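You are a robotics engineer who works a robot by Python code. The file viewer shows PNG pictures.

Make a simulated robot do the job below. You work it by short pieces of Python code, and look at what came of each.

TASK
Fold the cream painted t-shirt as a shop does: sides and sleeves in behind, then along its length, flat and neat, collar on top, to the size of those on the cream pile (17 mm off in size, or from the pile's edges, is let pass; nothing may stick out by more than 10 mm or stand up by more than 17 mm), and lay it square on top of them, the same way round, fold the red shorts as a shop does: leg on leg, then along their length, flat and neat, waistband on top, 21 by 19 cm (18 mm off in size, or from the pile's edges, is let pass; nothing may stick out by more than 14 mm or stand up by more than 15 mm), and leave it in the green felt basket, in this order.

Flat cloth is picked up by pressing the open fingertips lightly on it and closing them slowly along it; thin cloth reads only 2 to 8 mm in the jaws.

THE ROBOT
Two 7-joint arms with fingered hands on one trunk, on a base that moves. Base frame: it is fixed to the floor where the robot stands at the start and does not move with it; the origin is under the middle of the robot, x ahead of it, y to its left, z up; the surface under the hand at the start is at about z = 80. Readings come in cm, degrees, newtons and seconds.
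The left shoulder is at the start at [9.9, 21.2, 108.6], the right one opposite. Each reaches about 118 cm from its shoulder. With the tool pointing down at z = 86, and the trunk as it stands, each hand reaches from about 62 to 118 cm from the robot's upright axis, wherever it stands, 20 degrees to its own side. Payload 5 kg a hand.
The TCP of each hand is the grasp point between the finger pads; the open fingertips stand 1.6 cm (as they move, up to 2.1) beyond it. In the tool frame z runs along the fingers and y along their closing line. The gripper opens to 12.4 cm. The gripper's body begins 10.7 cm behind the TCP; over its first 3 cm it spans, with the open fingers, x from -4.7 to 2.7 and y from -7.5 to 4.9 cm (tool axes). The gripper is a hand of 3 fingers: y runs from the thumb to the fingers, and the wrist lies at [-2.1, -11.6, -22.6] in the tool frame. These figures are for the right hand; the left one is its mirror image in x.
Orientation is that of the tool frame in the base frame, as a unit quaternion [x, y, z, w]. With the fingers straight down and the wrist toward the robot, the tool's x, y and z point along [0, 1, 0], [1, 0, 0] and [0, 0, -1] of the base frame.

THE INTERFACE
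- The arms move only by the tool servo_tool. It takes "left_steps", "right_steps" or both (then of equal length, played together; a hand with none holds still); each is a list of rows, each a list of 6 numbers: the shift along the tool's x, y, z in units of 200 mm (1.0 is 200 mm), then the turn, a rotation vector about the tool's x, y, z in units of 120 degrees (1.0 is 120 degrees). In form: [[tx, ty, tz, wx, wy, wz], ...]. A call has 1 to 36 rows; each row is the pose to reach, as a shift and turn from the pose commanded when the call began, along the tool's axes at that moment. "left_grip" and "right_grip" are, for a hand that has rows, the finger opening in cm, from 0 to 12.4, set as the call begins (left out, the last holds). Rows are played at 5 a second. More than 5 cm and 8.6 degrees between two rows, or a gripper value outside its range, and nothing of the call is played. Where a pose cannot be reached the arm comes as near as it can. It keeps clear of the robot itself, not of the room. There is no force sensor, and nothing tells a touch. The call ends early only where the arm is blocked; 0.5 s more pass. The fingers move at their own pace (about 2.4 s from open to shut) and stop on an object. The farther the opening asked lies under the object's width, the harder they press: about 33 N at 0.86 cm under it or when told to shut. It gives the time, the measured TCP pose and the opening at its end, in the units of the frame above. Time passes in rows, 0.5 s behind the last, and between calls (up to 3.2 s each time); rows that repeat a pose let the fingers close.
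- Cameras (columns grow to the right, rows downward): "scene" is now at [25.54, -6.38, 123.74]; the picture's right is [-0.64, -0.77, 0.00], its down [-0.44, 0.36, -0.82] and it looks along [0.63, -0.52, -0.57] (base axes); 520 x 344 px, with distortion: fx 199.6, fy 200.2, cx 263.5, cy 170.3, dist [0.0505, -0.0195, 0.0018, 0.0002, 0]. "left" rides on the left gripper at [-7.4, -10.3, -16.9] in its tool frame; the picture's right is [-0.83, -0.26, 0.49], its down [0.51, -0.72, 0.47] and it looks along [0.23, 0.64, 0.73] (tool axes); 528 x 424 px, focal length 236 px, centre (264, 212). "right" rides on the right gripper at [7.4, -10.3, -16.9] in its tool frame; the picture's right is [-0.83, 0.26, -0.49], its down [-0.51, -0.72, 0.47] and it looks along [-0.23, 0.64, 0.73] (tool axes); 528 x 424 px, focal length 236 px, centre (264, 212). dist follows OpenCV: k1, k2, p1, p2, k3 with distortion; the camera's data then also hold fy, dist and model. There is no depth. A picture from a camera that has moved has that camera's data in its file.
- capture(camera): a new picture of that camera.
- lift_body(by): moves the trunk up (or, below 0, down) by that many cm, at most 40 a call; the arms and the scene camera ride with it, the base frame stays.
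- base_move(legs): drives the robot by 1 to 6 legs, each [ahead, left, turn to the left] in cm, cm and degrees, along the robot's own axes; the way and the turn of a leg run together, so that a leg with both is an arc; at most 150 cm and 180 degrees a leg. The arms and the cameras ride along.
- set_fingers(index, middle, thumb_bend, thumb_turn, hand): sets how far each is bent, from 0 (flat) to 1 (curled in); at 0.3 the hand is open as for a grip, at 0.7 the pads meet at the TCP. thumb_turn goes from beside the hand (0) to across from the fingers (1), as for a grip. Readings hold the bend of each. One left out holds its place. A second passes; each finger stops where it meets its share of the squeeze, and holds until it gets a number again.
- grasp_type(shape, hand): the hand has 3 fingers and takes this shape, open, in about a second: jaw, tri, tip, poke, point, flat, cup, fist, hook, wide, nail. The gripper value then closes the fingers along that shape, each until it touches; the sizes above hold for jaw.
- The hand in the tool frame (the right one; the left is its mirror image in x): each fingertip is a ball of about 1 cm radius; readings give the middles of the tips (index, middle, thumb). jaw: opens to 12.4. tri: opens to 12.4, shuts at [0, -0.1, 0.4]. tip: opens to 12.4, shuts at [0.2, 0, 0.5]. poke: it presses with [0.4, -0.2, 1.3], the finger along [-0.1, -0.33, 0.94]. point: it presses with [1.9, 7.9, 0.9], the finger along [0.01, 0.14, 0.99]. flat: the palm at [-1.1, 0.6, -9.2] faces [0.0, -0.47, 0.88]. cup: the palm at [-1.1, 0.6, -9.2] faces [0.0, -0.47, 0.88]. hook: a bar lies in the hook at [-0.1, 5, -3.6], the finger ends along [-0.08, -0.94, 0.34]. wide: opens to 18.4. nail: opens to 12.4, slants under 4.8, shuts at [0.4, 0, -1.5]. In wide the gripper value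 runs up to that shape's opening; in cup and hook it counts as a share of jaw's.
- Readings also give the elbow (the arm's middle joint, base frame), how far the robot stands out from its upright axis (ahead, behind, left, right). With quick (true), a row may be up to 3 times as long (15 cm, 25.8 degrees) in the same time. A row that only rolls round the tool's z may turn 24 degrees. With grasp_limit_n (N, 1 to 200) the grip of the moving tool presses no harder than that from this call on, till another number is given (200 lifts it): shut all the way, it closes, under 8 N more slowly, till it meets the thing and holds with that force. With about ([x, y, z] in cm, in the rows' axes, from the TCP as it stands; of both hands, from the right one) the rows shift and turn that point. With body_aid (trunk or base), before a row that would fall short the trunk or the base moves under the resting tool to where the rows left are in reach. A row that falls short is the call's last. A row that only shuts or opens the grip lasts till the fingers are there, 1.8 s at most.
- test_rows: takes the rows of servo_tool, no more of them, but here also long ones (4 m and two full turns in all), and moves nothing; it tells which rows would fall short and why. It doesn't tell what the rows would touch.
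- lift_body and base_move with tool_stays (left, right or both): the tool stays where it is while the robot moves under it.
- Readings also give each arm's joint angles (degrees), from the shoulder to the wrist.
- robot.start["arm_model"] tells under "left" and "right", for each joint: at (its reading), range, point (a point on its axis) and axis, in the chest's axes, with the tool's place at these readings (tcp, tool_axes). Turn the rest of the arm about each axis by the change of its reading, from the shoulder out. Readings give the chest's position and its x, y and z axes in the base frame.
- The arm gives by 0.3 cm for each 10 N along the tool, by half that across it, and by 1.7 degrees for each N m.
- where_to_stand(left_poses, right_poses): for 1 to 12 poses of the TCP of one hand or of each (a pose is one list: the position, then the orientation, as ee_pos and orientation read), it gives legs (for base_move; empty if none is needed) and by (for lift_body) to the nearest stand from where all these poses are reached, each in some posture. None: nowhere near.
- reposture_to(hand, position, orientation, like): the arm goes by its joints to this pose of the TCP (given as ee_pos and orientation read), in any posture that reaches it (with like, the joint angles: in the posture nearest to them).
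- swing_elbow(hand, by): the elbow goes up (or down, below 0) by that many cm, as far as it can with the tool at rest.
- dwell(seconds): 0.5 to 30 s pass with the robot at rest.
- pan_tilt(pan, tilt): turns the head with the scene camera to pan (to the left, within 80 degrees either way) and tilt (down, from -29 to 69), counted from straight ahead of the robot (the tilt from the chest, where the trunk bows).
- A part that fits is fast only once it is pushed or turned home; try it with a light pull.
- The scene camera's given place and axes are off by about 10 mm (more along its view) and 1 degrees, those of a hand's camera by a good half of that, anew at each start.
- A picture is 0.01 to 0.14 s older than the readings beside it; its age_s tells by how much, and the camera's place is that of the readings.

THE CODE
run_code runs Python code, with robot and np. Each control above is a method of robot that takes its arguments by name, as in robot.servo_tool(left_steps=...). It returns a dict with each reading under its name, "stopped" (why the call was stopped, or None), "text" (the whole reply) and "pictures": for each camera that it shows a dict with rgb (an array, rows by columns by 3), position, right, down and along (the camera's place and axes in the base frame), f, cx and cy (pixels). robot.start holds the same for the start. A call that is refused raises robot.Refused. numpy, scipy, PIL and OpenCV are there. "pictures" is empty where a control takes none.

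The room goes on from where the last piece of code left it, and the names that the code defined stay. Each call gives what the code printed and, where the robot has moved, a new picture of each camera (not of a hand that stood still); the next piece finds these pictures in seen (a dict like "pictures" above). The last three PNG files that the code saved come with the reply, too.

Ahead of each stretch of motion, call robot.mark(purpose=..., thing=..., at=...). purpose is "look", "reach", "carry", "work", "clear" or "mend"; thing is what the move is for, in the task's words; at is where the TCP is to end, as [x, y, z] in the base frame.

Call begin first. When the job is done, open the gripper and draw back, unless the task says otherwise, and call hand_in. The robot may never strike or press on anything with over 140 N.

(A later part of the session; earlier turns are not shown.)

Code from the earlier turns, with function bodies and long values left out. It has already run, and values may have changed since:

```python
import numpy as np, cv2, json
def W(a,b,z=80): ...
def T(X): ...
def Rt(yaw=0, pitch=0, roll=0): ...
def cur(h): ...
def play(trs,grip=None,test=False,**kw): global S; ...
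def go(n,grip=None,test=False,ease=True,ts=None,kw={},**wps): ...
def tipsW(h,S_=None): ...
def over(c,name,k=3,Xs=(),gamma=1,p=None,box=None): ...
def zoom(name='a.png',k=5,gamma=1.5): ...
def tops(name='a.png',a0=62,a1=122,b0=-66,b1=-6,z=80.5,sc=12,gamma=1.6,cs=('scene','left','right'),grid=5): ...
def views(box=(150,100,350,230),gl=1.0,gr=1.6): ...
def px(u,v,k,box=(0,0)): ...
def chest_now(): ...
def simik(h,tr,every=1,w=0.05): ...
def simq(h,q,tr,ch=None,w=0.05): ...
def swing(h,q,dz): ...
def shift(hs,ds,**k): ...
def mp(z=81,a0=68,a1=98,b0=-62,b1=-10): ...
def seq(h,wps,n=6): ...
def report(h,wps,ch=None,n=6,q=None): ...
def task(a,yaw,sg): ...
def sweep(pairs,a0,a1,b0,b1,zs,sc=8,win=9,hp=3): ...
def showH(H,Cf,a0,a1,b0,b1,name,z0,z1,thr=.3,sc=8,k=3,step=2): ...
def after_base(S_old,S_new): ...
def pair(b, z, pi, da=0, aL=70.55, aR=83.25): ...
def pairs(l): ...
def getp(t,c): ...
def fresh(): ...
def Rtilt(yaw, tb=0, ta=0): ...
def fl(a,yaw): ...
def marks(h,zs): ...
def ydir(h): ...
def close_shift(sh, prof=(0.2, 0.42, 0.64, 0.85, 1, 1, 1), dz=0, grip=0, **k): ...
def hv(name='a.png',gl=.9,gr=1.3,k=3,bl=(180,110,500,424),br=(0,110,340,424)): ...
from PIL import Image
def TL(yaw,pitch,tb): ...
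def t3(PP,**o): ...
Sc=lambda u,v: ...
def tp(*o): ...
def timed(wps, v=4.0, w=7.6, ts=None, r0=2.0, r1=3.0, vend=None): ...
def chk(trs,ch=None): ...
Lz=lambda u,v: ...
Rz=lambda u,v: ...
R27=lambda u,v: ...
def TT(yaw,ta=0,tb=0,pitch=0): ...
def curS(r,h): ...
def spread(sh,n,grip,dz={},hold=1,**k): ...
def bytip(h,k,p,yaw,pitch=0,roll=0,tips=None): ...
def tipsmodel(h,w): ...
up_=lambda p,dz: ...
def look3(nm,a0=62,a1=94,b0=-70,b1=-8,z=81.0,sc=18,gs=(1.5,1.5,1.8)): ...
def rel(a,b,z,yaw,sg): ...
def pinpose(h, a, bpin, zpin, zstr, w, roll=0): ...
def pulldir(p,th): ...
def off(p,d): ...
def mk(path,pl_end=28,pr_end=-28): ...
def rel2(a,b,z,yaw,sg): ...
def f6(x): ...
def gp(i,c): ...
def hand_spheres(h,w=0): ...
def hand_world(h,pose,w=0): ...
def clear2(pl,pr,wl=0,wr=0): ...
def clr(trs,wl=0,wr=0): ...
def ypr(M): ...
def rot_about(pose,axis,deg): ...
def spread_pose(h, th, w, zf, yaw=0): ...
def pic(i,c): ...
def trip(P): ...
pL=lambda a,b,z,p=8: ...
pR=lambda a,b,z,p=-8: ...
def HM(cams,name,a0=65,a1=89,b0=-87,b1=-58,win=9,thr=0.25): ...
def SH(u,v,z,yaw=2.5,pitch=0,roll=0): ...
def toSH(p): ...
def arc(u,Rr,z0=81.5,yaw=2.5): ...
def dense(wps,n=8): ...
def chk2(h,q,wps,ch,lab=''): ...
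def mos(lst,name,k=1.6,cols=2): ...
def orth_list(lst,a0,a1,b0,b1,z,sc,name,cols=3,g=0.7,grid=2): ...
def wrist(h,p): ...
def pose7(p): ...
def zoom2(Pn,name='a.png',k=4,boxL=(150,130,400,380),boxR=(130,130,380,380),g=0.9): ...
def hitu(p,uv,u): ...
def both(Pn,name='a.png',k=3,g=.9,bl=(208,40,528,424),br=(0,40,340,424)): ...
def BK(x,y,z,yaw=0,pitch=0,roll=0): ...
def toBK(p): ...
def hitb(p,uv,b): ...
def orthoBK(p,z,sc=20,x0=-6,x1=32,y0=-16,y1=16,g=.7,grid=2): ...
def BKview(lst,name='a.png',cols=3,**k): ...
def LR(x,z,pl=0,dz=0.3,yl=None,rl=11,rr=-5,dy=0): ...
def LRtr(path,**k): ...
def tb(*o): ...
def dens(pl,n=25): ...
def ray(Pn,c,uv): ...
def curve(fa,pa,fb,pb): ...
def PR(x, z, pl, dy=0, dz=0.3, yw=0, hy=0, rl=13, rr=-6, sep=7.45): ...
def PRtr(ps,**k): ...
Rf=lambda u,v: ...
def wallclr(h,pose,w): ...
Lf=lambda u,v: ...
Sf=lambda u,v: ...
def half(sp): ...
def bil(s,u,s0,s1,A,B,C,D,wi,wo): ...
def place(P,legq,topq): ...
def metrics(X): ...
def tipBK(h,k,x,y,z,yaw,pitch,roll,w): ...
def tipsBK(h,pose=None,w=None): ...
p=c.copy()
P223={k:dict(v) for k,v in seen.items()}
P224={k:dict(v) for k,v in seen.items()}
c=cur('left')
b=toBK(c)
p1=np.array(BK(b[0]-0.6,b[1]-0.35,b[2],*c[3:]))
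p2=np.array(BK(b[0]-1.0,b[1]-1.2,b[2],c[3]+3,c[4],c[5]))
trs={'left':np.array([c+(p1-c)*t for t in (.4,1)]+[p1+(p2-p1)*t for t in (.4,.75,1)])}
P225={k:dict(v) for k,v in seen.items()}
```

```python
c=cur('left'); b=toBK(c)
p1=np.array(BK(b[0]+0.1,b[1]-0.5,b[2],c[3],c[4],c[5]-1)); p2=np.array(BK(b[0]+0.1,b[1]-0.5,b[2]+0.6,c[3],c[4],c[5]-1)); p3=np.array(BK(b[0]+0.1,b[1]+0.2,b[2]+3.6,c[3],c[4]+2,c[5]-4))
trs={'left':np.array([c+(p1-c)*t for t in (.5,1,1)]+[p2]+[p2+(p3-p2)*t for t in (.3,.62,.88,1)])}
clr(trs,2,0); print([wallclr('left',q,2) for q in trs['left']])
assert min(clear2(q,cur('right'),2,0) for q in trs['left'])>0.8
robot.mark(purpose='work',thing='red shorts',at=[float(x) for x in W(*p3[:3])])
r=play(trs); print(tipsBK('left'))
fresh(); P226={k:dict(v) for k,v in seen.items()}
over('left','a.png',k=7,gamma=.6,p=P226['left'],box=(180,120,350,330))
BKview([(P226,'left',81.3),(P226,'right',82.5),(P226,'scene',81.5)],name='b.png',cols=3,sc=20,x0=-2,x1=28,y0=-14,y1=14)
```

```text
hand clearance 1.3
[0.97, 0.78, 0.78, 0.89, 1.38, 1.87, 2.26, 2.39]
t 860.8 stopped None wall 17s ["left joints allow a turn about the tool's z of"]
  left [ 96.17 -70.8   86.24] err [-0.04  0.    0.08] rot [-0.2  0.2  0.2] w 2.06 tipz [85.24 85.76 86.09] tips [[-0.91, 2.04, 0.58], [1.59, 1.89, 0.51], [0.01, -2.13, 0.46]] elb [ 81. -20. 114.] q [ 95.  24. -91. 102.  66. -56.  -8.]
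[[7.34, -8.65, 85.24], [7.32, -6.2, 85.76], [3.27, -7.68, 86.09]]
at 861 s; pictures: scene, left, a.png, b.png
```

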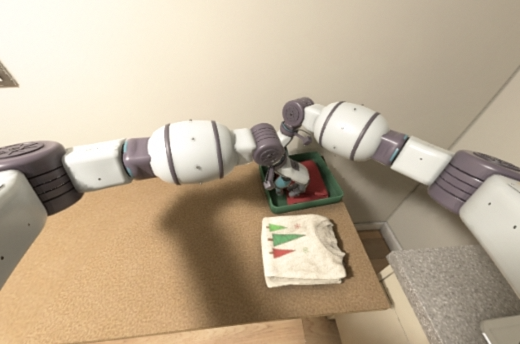

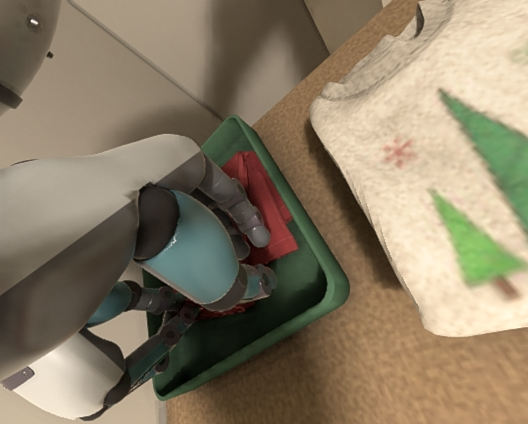

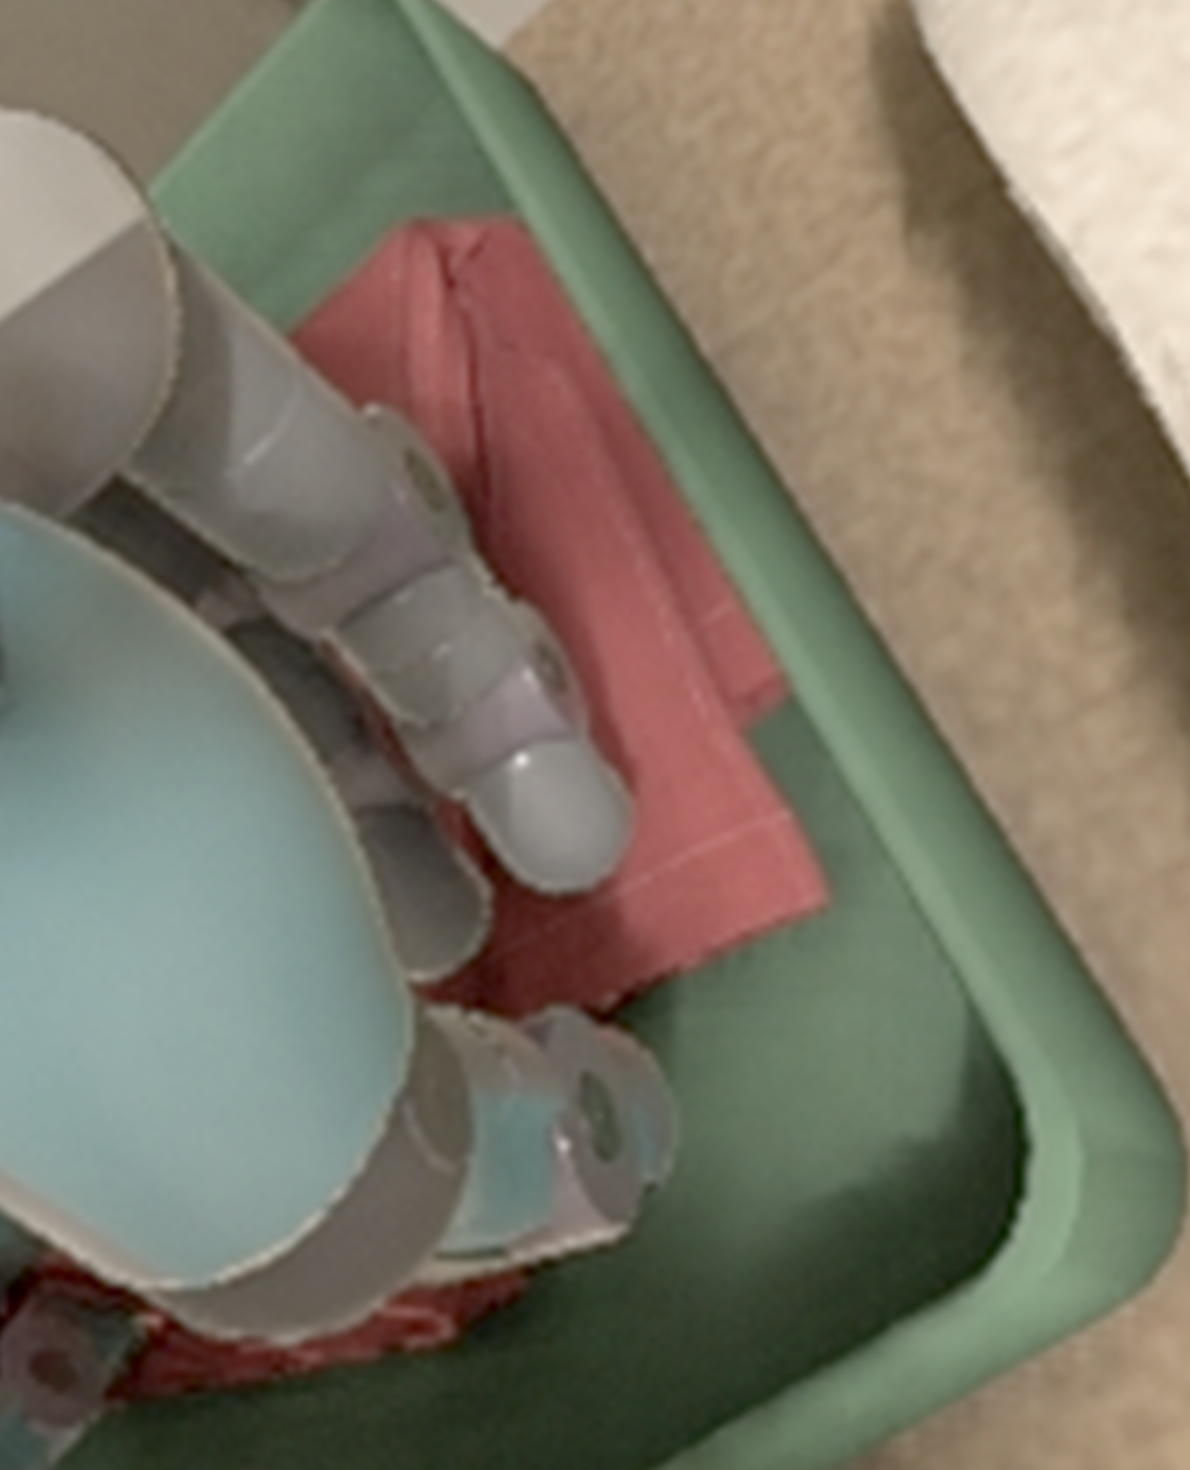

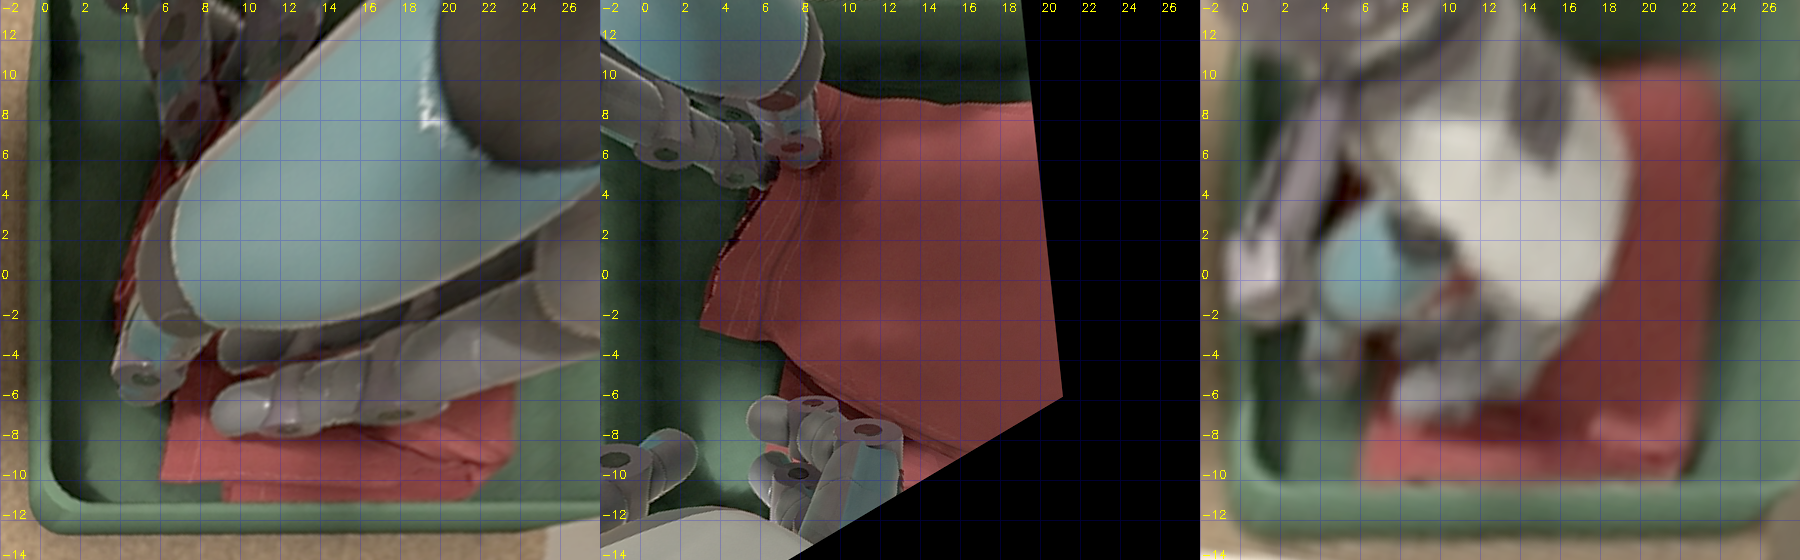

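```python
r0=cur('right'); b0=toBK(r0); l0=cur('left'); bl=toBK(l0); print(b0,bl)
wr=[BK(b0[0]-0.1,b0[1],84.0,90,-16,-6),BK(b0[0]-0.7,b0[1]-0.1,85.3,90,-14,-6),BK(b0[0]-1.5,b0[1]-0.3,87.8,90,-11,-6)]
tr=timed({'right':wr},v=0.9,w=3)['right']; tr=np.vstack([np.repeat([r0],3,0),tr])
pl=np.array(BK(0.5,-6.5,92,-86,2,10)); n=len(tr); s=np.linspace(0,1,n+1)[1:]; s=s*s*(3-2*s)
tl=np.array([l0+(pl-l0)*t for t in s]); tl[:,2]=l0[2]+(pl[2]-l0[2])*np.sqrt(s)
trs={'left':tl,'right':tr}
chk(trs); cl=[round(clear2(a,b,2,3.2),1) for a,b in zip(tl,tr)]; print(cl,[wallclr('right',p,3.2) for p in tr],min(wallclr('left',p,2) for p in tl))
r=play(trs,test=True); assert 'every row is in reach' in r['text'] and min(cl)>0.9
robot.mark(purpose='clear',thing='red shorts',at=[float(x) for x in W(*tr[-1][:3])])
r=play(trs,grip={'right':3.2})
fresh(); P227={k:dict(v) for k,v in seen.items()}
both(P227,name='a.png',g=.7,bl=(170,40,490,424))
BKview([(P227,'left',82),(P227,'right',82),(P227,'scene',82)],name='b.png',cols=3,sc=20,x0=-2,x1=28,y0=-14,y1=14)
```

```text
[ 7.26  6.64 83.7 ] [ 5.45 -7.77 86.16]
left 11 rows; maxstep 1.0 |q6|min 49.0 err 0.0 marg 36.0 end [ 95.  35. -85. 108.  75. -49. -17.] elb [ 78. -12. 116.]
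right 11 rows; maxstep 1.0 |q6|min 71.0 err 0.0 marg 43.0 end [ 87.  36. -69.  83.  85. -71. -52.] elb [  75. -104.  112.]
[np.float64(1.2), np.float64(1.0), np.float64(0.9), np.float64(1.2), np.float64(1.8), np.float64(2.3), np.float64(3.0), np.float64(3.7), np.float64(4.3), np.float64(4.8), np.float64(4.9)] [2.33, 2.33, 2.33, 2.33, 2.36, 2.42, 2.49, 2.69, 2.79, 2.87, 2.91] 2.67
every row is in reach
left fingertips at the last pose, as now bent (base frame): [[61.1, -100.5, 91.5], [63.5, -101.2, 91.9], [63.3, -96.9, 91.6]]
right fingertips at the last pose, as now bent (base frame): [[72.3, -106.6, 87.1], [74.9, -108.1, 87.7], [72.8, -108.4, 87.7]]
Traceback (most recent call last):
  File "code471", line 8, in <module>
    r=play(trs,test=True); assert 'every row is in reach' in r['text'] and min(cl)>0.9
                                  ^^^^^^^^^^^^^^^^^^^^^^^^^^^^^^^^^^^^^^^^^^^^^^^^^^^^
AssertionError
at 861 s; pictures: scene
```

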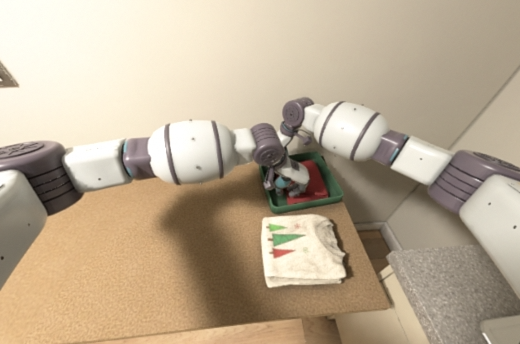

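```python
tl=np.array([l0+(pl-l0)*t for t in s])
trs={'left':tl,'right':tr}
cl=[round(float(clear2(a,b,2,3.2)),1) for a,b in zip(tl,tr)]; print(cl,min(wallclr('left',p,2) for p in tl))
r=play(trs,test=True); assert 'every row is in reach' in r['text'] and min(cl)>1.1 and min(wallclr('left',p,2) for p in tl)>1
robot.mark(purpose='clear',thing='red shorts',at=[float(x) for x in W(*tr[-1][:3])])
r=play(trs,grip={'right':3.2})
fresh(); P227={k:dict(v) for k,v in seen.items()}
both(P227,name='a.png',g=.7,bl=(170,40,490,424))
BKview([(P227,'left',82),(P227,'right',82),(P227,'scene',82)],name='b.png',cols=3,sc=20,x0=-2,x1=28,y0=-14,y1=14)
```

```text
[1.3, 1.4, 1.4, 1.6, 2.0, 2.5, 3.2, 3.8, 4.4, 4.8, 4.9] 2.44
every row is in reach
left fingertips at the last pose, as now bent (base frame): [[61.1, -100.5, 91.5], [63.5, -101.2, 91.9], [63.3, -96.9, 91.6]]
right fingertips at the last pose, as now bent (base frame): [[72.3, -106.6, 87.1], [74.9, -108.1, 87.7], [72.8, -108.4, 87.7]]
t 863.3 stopped None wall 13s ["left joints allow a turn about the tool's z of", "right joints allow a turn about the tool's z of"]
  left [ 96.76 -65.73  91.89] err [-0.1   0.01 -0.11] rot [-0.   0.   0.2] w 2.06 tipz [91.23 91.73 91.36] tips [[-0.91, 2.04, 0.58], [1.59, 1.89, 0.51], [0.01, -2.13, 0.46]] elb [ 78. -12. 116.] q [ 95.  35. -86. 108.  75. -49. -17.]
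  right [110.23 -69.48  87.9 ] err [-0.03 -0.09  0.1 ] rot [ 0.1 -0.1  0.2] w 3.31 tipz [86.98 87.13 88.08] tips [[0.8, 2.48, 0.37], [-1.5, 2.5, 0.46], [-0.01, -2.75, 0.36]] elb [  75. -104.  112.] q [ 86.  36. -68.  84.  84. -72. -51.]
at 863 s; pictures: scene, right, left, a.png, b.png
```

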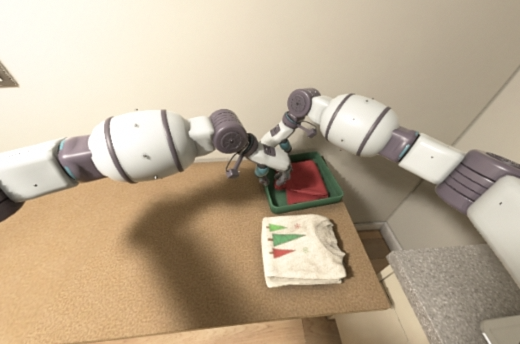

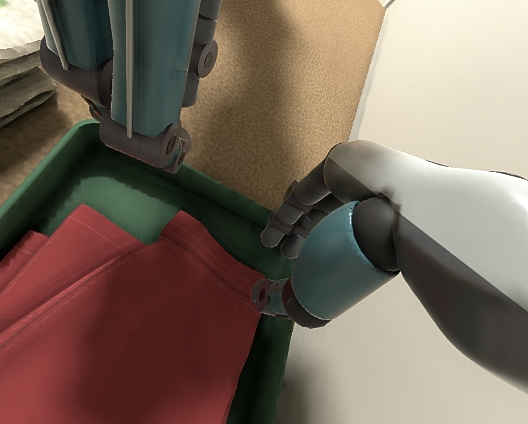

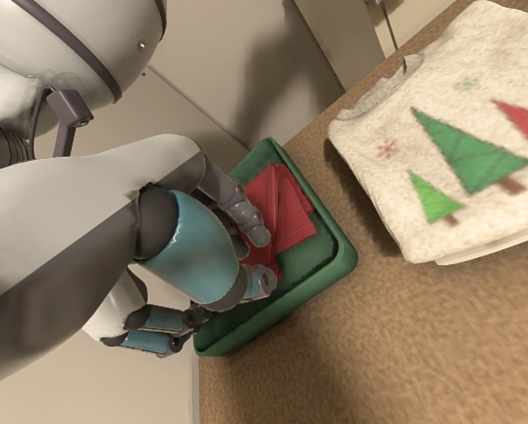

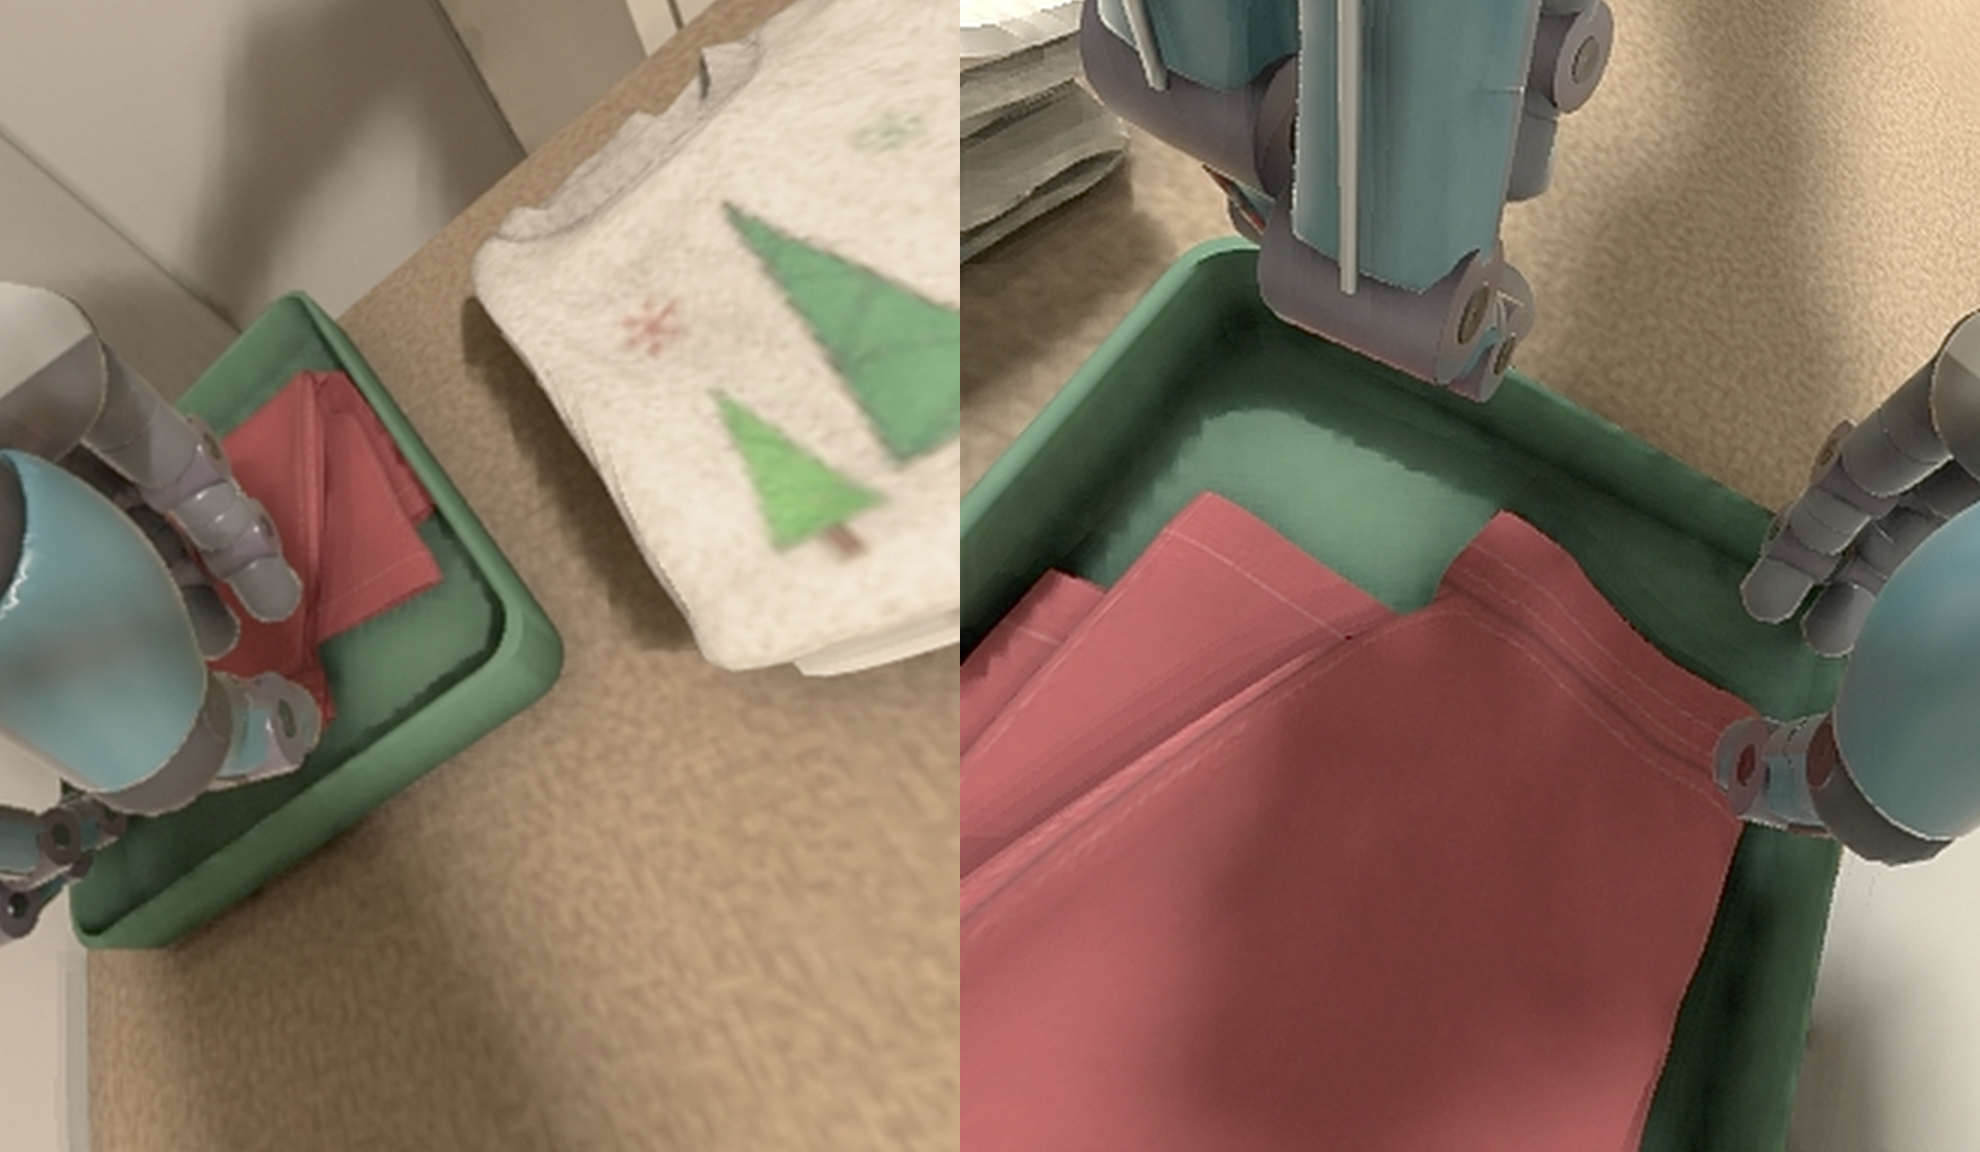

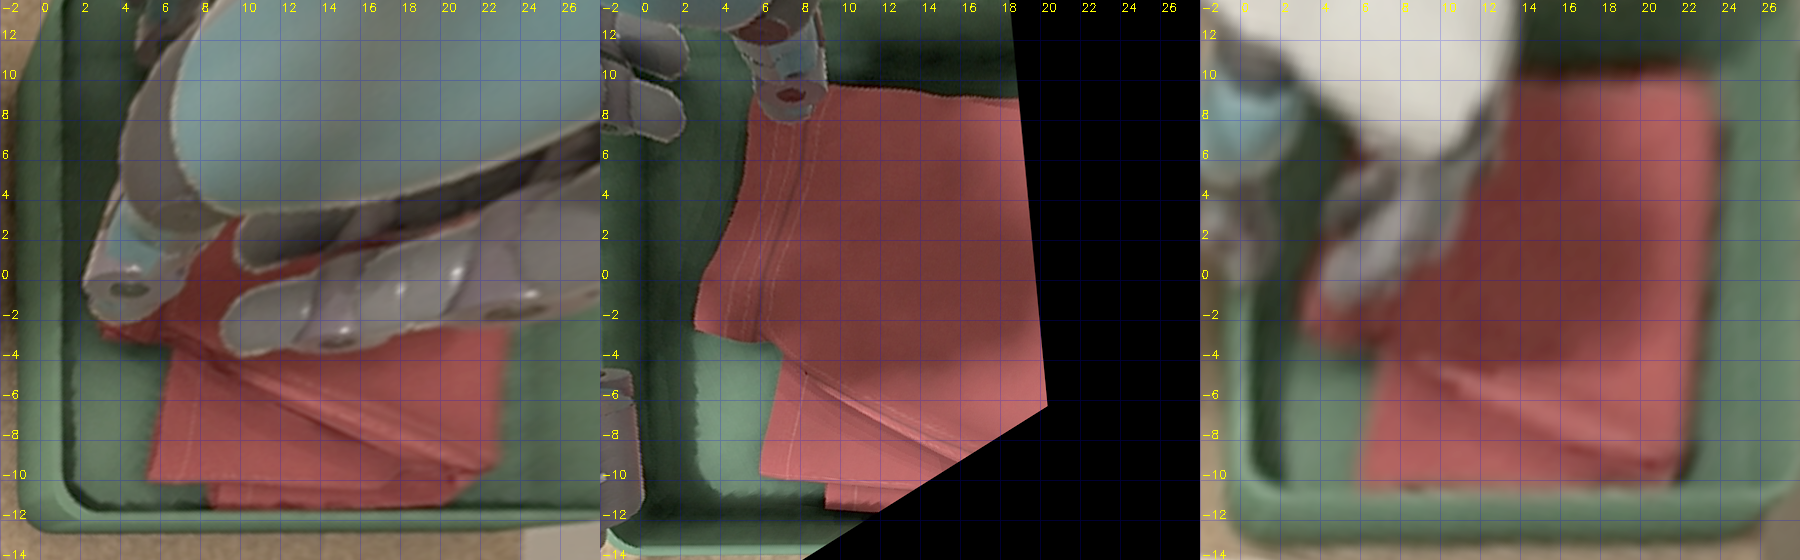

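```python
def camof(h,pose):
    s=1 if h=='right' else -1; Rm=Rt(*pose[3:])
    pos=np.array(pose[:3])+Rm@np.array([7.4*s,-10.3,-16.9])
    if h=='right': ax=np.array([[-.83,.26,-.49],[-.51,-.72,.47],[-.23,.64,.73]])
    else: ax=np.array([[-.83,-.26,.49],[.51,-.72,.47],[.23,.64,.73]])
    return pos,ax@Rm.T
G=np.array([BK(x,y,82.3)[:3] for x in np.linspace(2.5,23.5,8) for y in np.linspace(-11.5,10.5,8)])
def vis(h,pose,others,w):
    pos,ax=camof(h,pose); d=(G-pos)@ax.T; u=236*d[:,0]/d[:,2]+264; v=236*d[:,1]/d[:,2]+212
    ok=(d[:,2]>0)&(u>4)&(u<524)&(v>4)&(v<420)
    for hh,pp in [(h,pose)]+others:
        A,ra=hand_world(hh,pp,w)
        if hh==h: A,ra=A[:-6],ra[:-6]
        D=G-pos; Ln=np.linalg.norm(D,axis=1); D=D/Ln[:,None]; t=np.clip((A-pos)@D.T,0,Ln[None]); dist=np.linalg.norm(A[:,None]-pos-t[...,None]*D[None],axis=2)
        ok&=(dist>ra[:,None]+.2).all(0)
    return ok.mean(),np.linalg.norm(G-pos,axis=1).mean(),toBK(pos)
res=[]
for x in (8,12,16,20):
  for y in (4,7):
    for z in (93,97,101):
      for yaw in (80,90,100):
        for pl in (-15,-5,5):
          for rl in (-6,4):
            p=BK(x,y,z,yaw,pl,rl)
            if wrist('right',p)[0]>115: continue
            f,dm,cp=vis('right',p,[],3.2); res.append((round(f,2),round(dm,1),(x,y,z,yaw,pl,rl),cp.round(0).tolist()))
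res.sort(key=lambda r:(-r[0],r[1])); [print(r) for r in res[:8]]
res=[]
for x in (-8,-4,0,4,8):
  for y in (-6,-2,2,6):
    for z in (95,99,103):
      for yaw in (-86,-74,-62):
        for pl in (-12,0,10):
          for rl in (0,10):
            p=BK(x,y,z,yaw,pl,rl)
            f,dm,cp=vis('left',p,[],2); res.append((round(f,2),round(dm,1),(x,y,z,yaw,pl,rl),cp.round(0).tolist()))
res.sort(key=lambda r:(-r[0],r[1])); [print(r) for r in res[:8]]
```

```text
(np.float64(1.0), np.float64(34.9), (16, 7, 97, 80, -15, -6), [19.0, -3.0, 115.0])
(np.float64(1.0), np.float64(35.2), (16, 7, 97, 90, -15, -6), [21.0, -3.0, 115.0])
(np.float64(1.0), np.float64(35.6), (20, 7, 97, 80, -5, -6), [26.0, -4.0, 114.0])
(np.float64(1.0), np.float64(35.7), (20, 4, 97, 80, 5, -6), [28.0, -8.0, 112.0])
(np.float64(1.0), np.float64(35.8), (20, 7, 97, 80, -15, -6), [23.0, -3.0, 115.0])
(np.float64(1.0), np.float64(36.2), (20, 7, 97, 90, -15, -6), [25.0, -3.0, 115.0])
(np.float64(1.0), np.float64(36.2), (20, 7, 97, 90, -5, -6), [28.0, -3.0, 114.0])
(np.float64(1.0), np.float64(36.5), (20, 7, 97, 80, 5, 4), [29.0, -2.0, 113.0])
(np.float64(1.0), np.float64(32.8), (8, 6, 95, -62, -12, 10), [5.0, -6.0, 112.0])
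(np.float64(1.0), np.float64(33.9), (4, 6, 95, -62, -12, 10), [1.0, -6.0, 112.0])
(np.float64(1.0), np.float64(34.5), (4, 2, 95, -62, 10, 10), [-4.0, -12.0, 108.0])
(np.float64(1.0), np.float64(34.7), (4, 6, 95, -74, -12, 10), [-1.0, -5.0, 112.0])
(np.float64(1.0), np.float64(34.8), (4, 6, 95, -74, 0, 10), [-5.0, -6.0, 110.0])
(np.float64(1.0), np.float64(34.8), (4, 6, 95, -62, 10, 0), [-6.0, -6.0, 110.0])
(np.float64(1.0), np.float64(35.5), (0, 6, 95, -62, -12, 10), [-3.0, -6.0, 112.0])
(np.float64(1.0), np.float64(35.6), (4, 6, 95, -86, 10, 10), [-9.0, -4.0, 108.0])
at 863 s; pictures: none, as the robot has not moved
```

```python
pr=BK(17.5,7,97,85,-12,-6); pl=BK(2.5,4,95.5,-76,0,10)
print(vis('right',pr,[('left',pl)],3.2),vis('left',pl,[('right',pr)],3.2))
trs=timed({'right':[BK(9,6.6,92.5,88,-11,-6),pr],'left':[BK(0.5,-4,93.5,-83,1,10),pl]},v=2.5,w=4)
chk(trs); cl=[round(float(clear2(a,b,2,3.2)),1) for a,b in zip(trs['left'],trs['right'])]; print(cl,max(wrist('right',p)[0] for p in trs['right']))
r=play(trs,test=True); assert 'every row is in reach' in r['text'] and min(cl)>2
robot.mark(purpose='clear',thing='red shorts',at=[float(x) for x in W(*pr[:3])])
r=play(trs)
fresh(); P228={k:dict(v) for k,v in seen.items()}
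both(P228,name='a.png',g=.7,bl=(208,40,528,424))
BKview([(P228,'left',82),(P228,'right',82)],name='b.png',cols=2,sc=32,x0=-2,x1=28,y0=-14,y1=14)
over('scene','c.png',k=12,gamma=.7,p=P228['scene'],box=(250,120,355,220))
```

```text
(np.float64(1.0), np.float64(35.29026093002095), array([ 22.2 ,  -3.33, 114.83])) (np.float64(0.96875), np.float64(36.4140215721925), array([ -6.48,  -7.4 , 110.86]))
right 9 rows; maxstep 1.0 |q6|min 72.0 err 0.0 marg 37.0 end [ 91.  43. -64.  82.  89. -78. -54.] elb [  73. -109.  116.]
left 9 rows; maxstep 3.0 |q6|min 49.0 err 0.0 marg 36.0 end [ 99.  28. -84.  94.  77. -52. -14.] elb [ 81. -17. 119.]
[5.1, 5.2, 4.1, 3.0, 2.3, 1.9, 2.3, 2.7, 2.9] 111.5
every row is in reach
left fingertips at the last pose, as now bent (base frame): [[70.9, -105.6, 94.9], [73.4, -105.9, 95.3], [72.5, -101.7, 95.1]]
right fingertips at the last pose, as now bent (base frame): [[71.1, -116.6, 96.1], [73.2, -117.6, 96.4], [69.4, -121.4, 97.4]]
Traceback (most recent call last):
  File "code474", line 5, in <module>
    r=play(trs,test=True); assert 'every row is in reach' in r['text'] and min(cl)>2
                                  ^^^^^^^^^^^^^^^^^^^^^^^^^^^^^^^^^^^^^^^^^^^^^^^^^^
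AssertionError
at 863 s; pictures: scene
```

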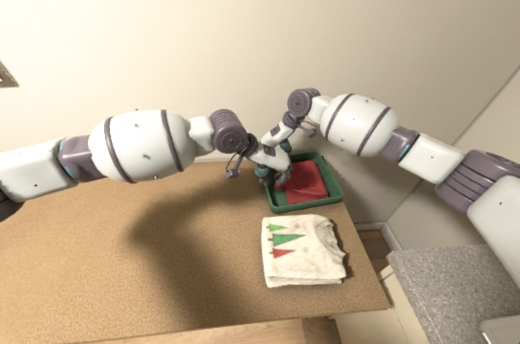

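```python
pr=BK(17.5,7,97,85,-12,-6); pl=BK(0.5,3.5,95.5,-74,0,10)
print(vis('right',pr,[('left',pl)],3.2),vis('left',pl,[('right',pr)],3.2))
trs=timed({'right':[BK(10.5,6.6,92.5,88,-11,-6),pr],'left':[BK(-0.3,-4.5,93.5,-83,1,10),pl]},v=2.5,w=4)
cl=[round(float(clear2(a,b,2,3.2)),1) for a,b in zip(trs['left'],trs['right'])]; print(cl,min(wallclr('right',p,3.2) for p in trs['right']))
r=play(trs,test=True); assert 'every row is in reach' in r['text'] and min(cl)>2
robot.mark(purpose='clear',thing='red shorts',at=[float(x) for x in W(*pr[:3])])
r=play(trs)
fresh(); P228={k:dict(v) for k,v in seen.items()}
both(P228,name='a.png',g=.7,bl=(208,40,528,424))
BKview([(P228,'left',82),(P228,'right',82)],name='b.png',cols=2,sc=32,x0=-2,x1=28,y0=-14,y1=14)
over('scene','c.png',k=12,gamma=.7,p=P228['scene'],box=(250,120,355,220))
```

```text
(np.float64(1.0), np.float64(35.29026093002095), array([ 22.2 ,  -3.33, 114.83])) (np.float64(0.96875), np.float64(37.42645563326097), array([ -8.07,  -8.21, 110.86]))
[5.3, 5.6, 4.9, 4.2, 3.9, 3.8, 4.3, 4.7, 5.0] 3.46
every row is in reach
left fingertips at the last pose, as now bent (base frame): [[71.1, -103.5, 94.9], [73.6, -103.8, 95.3], [72.5, -99.6, 95.1]]
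right fingertips at the last pose, as now bent (base frame): [[71.1, -116.6, 96.1], [73.2, -117.6, 96.4], [69.4, -121.4, 97.4]]
t 865.7 stopped None wall 3s ["left joints allow a turn about the tool's z of", "right joints allow a turn about the tool's z of"]
  right [112.31 -81.02  97.21] err [-0.03 -0.06  0.21] rot [-0.1 -0.1  0.2] w 3.31 tipz [96.26 96.41 97.42] tips [[0.8, 2.48, 0.37], [-1.5, 2.5, 0.46], [-0.01, -2.75, 0.36]] elb [  73. -110.  117.] q [ 92.  43. -65.  83.  90. -78. -53.]
  left [106.83 -64.43  95.54] err [0.04 0.08 0.04] rot [-0.3  0.   0.1] w 2.06 tipz [94.82 95.32 95.08] tips [[-0.91, 2.04, 0.58], [1.59, 1.89, 0.51], [0.01, -2.13, 0.46]] elb [ 80. -15. 119.] q [ 99.  31. -84.  97.  75. -52. -11.]
at 866 s; pictures: scene, right, left, a.png, b.png, c.png
```

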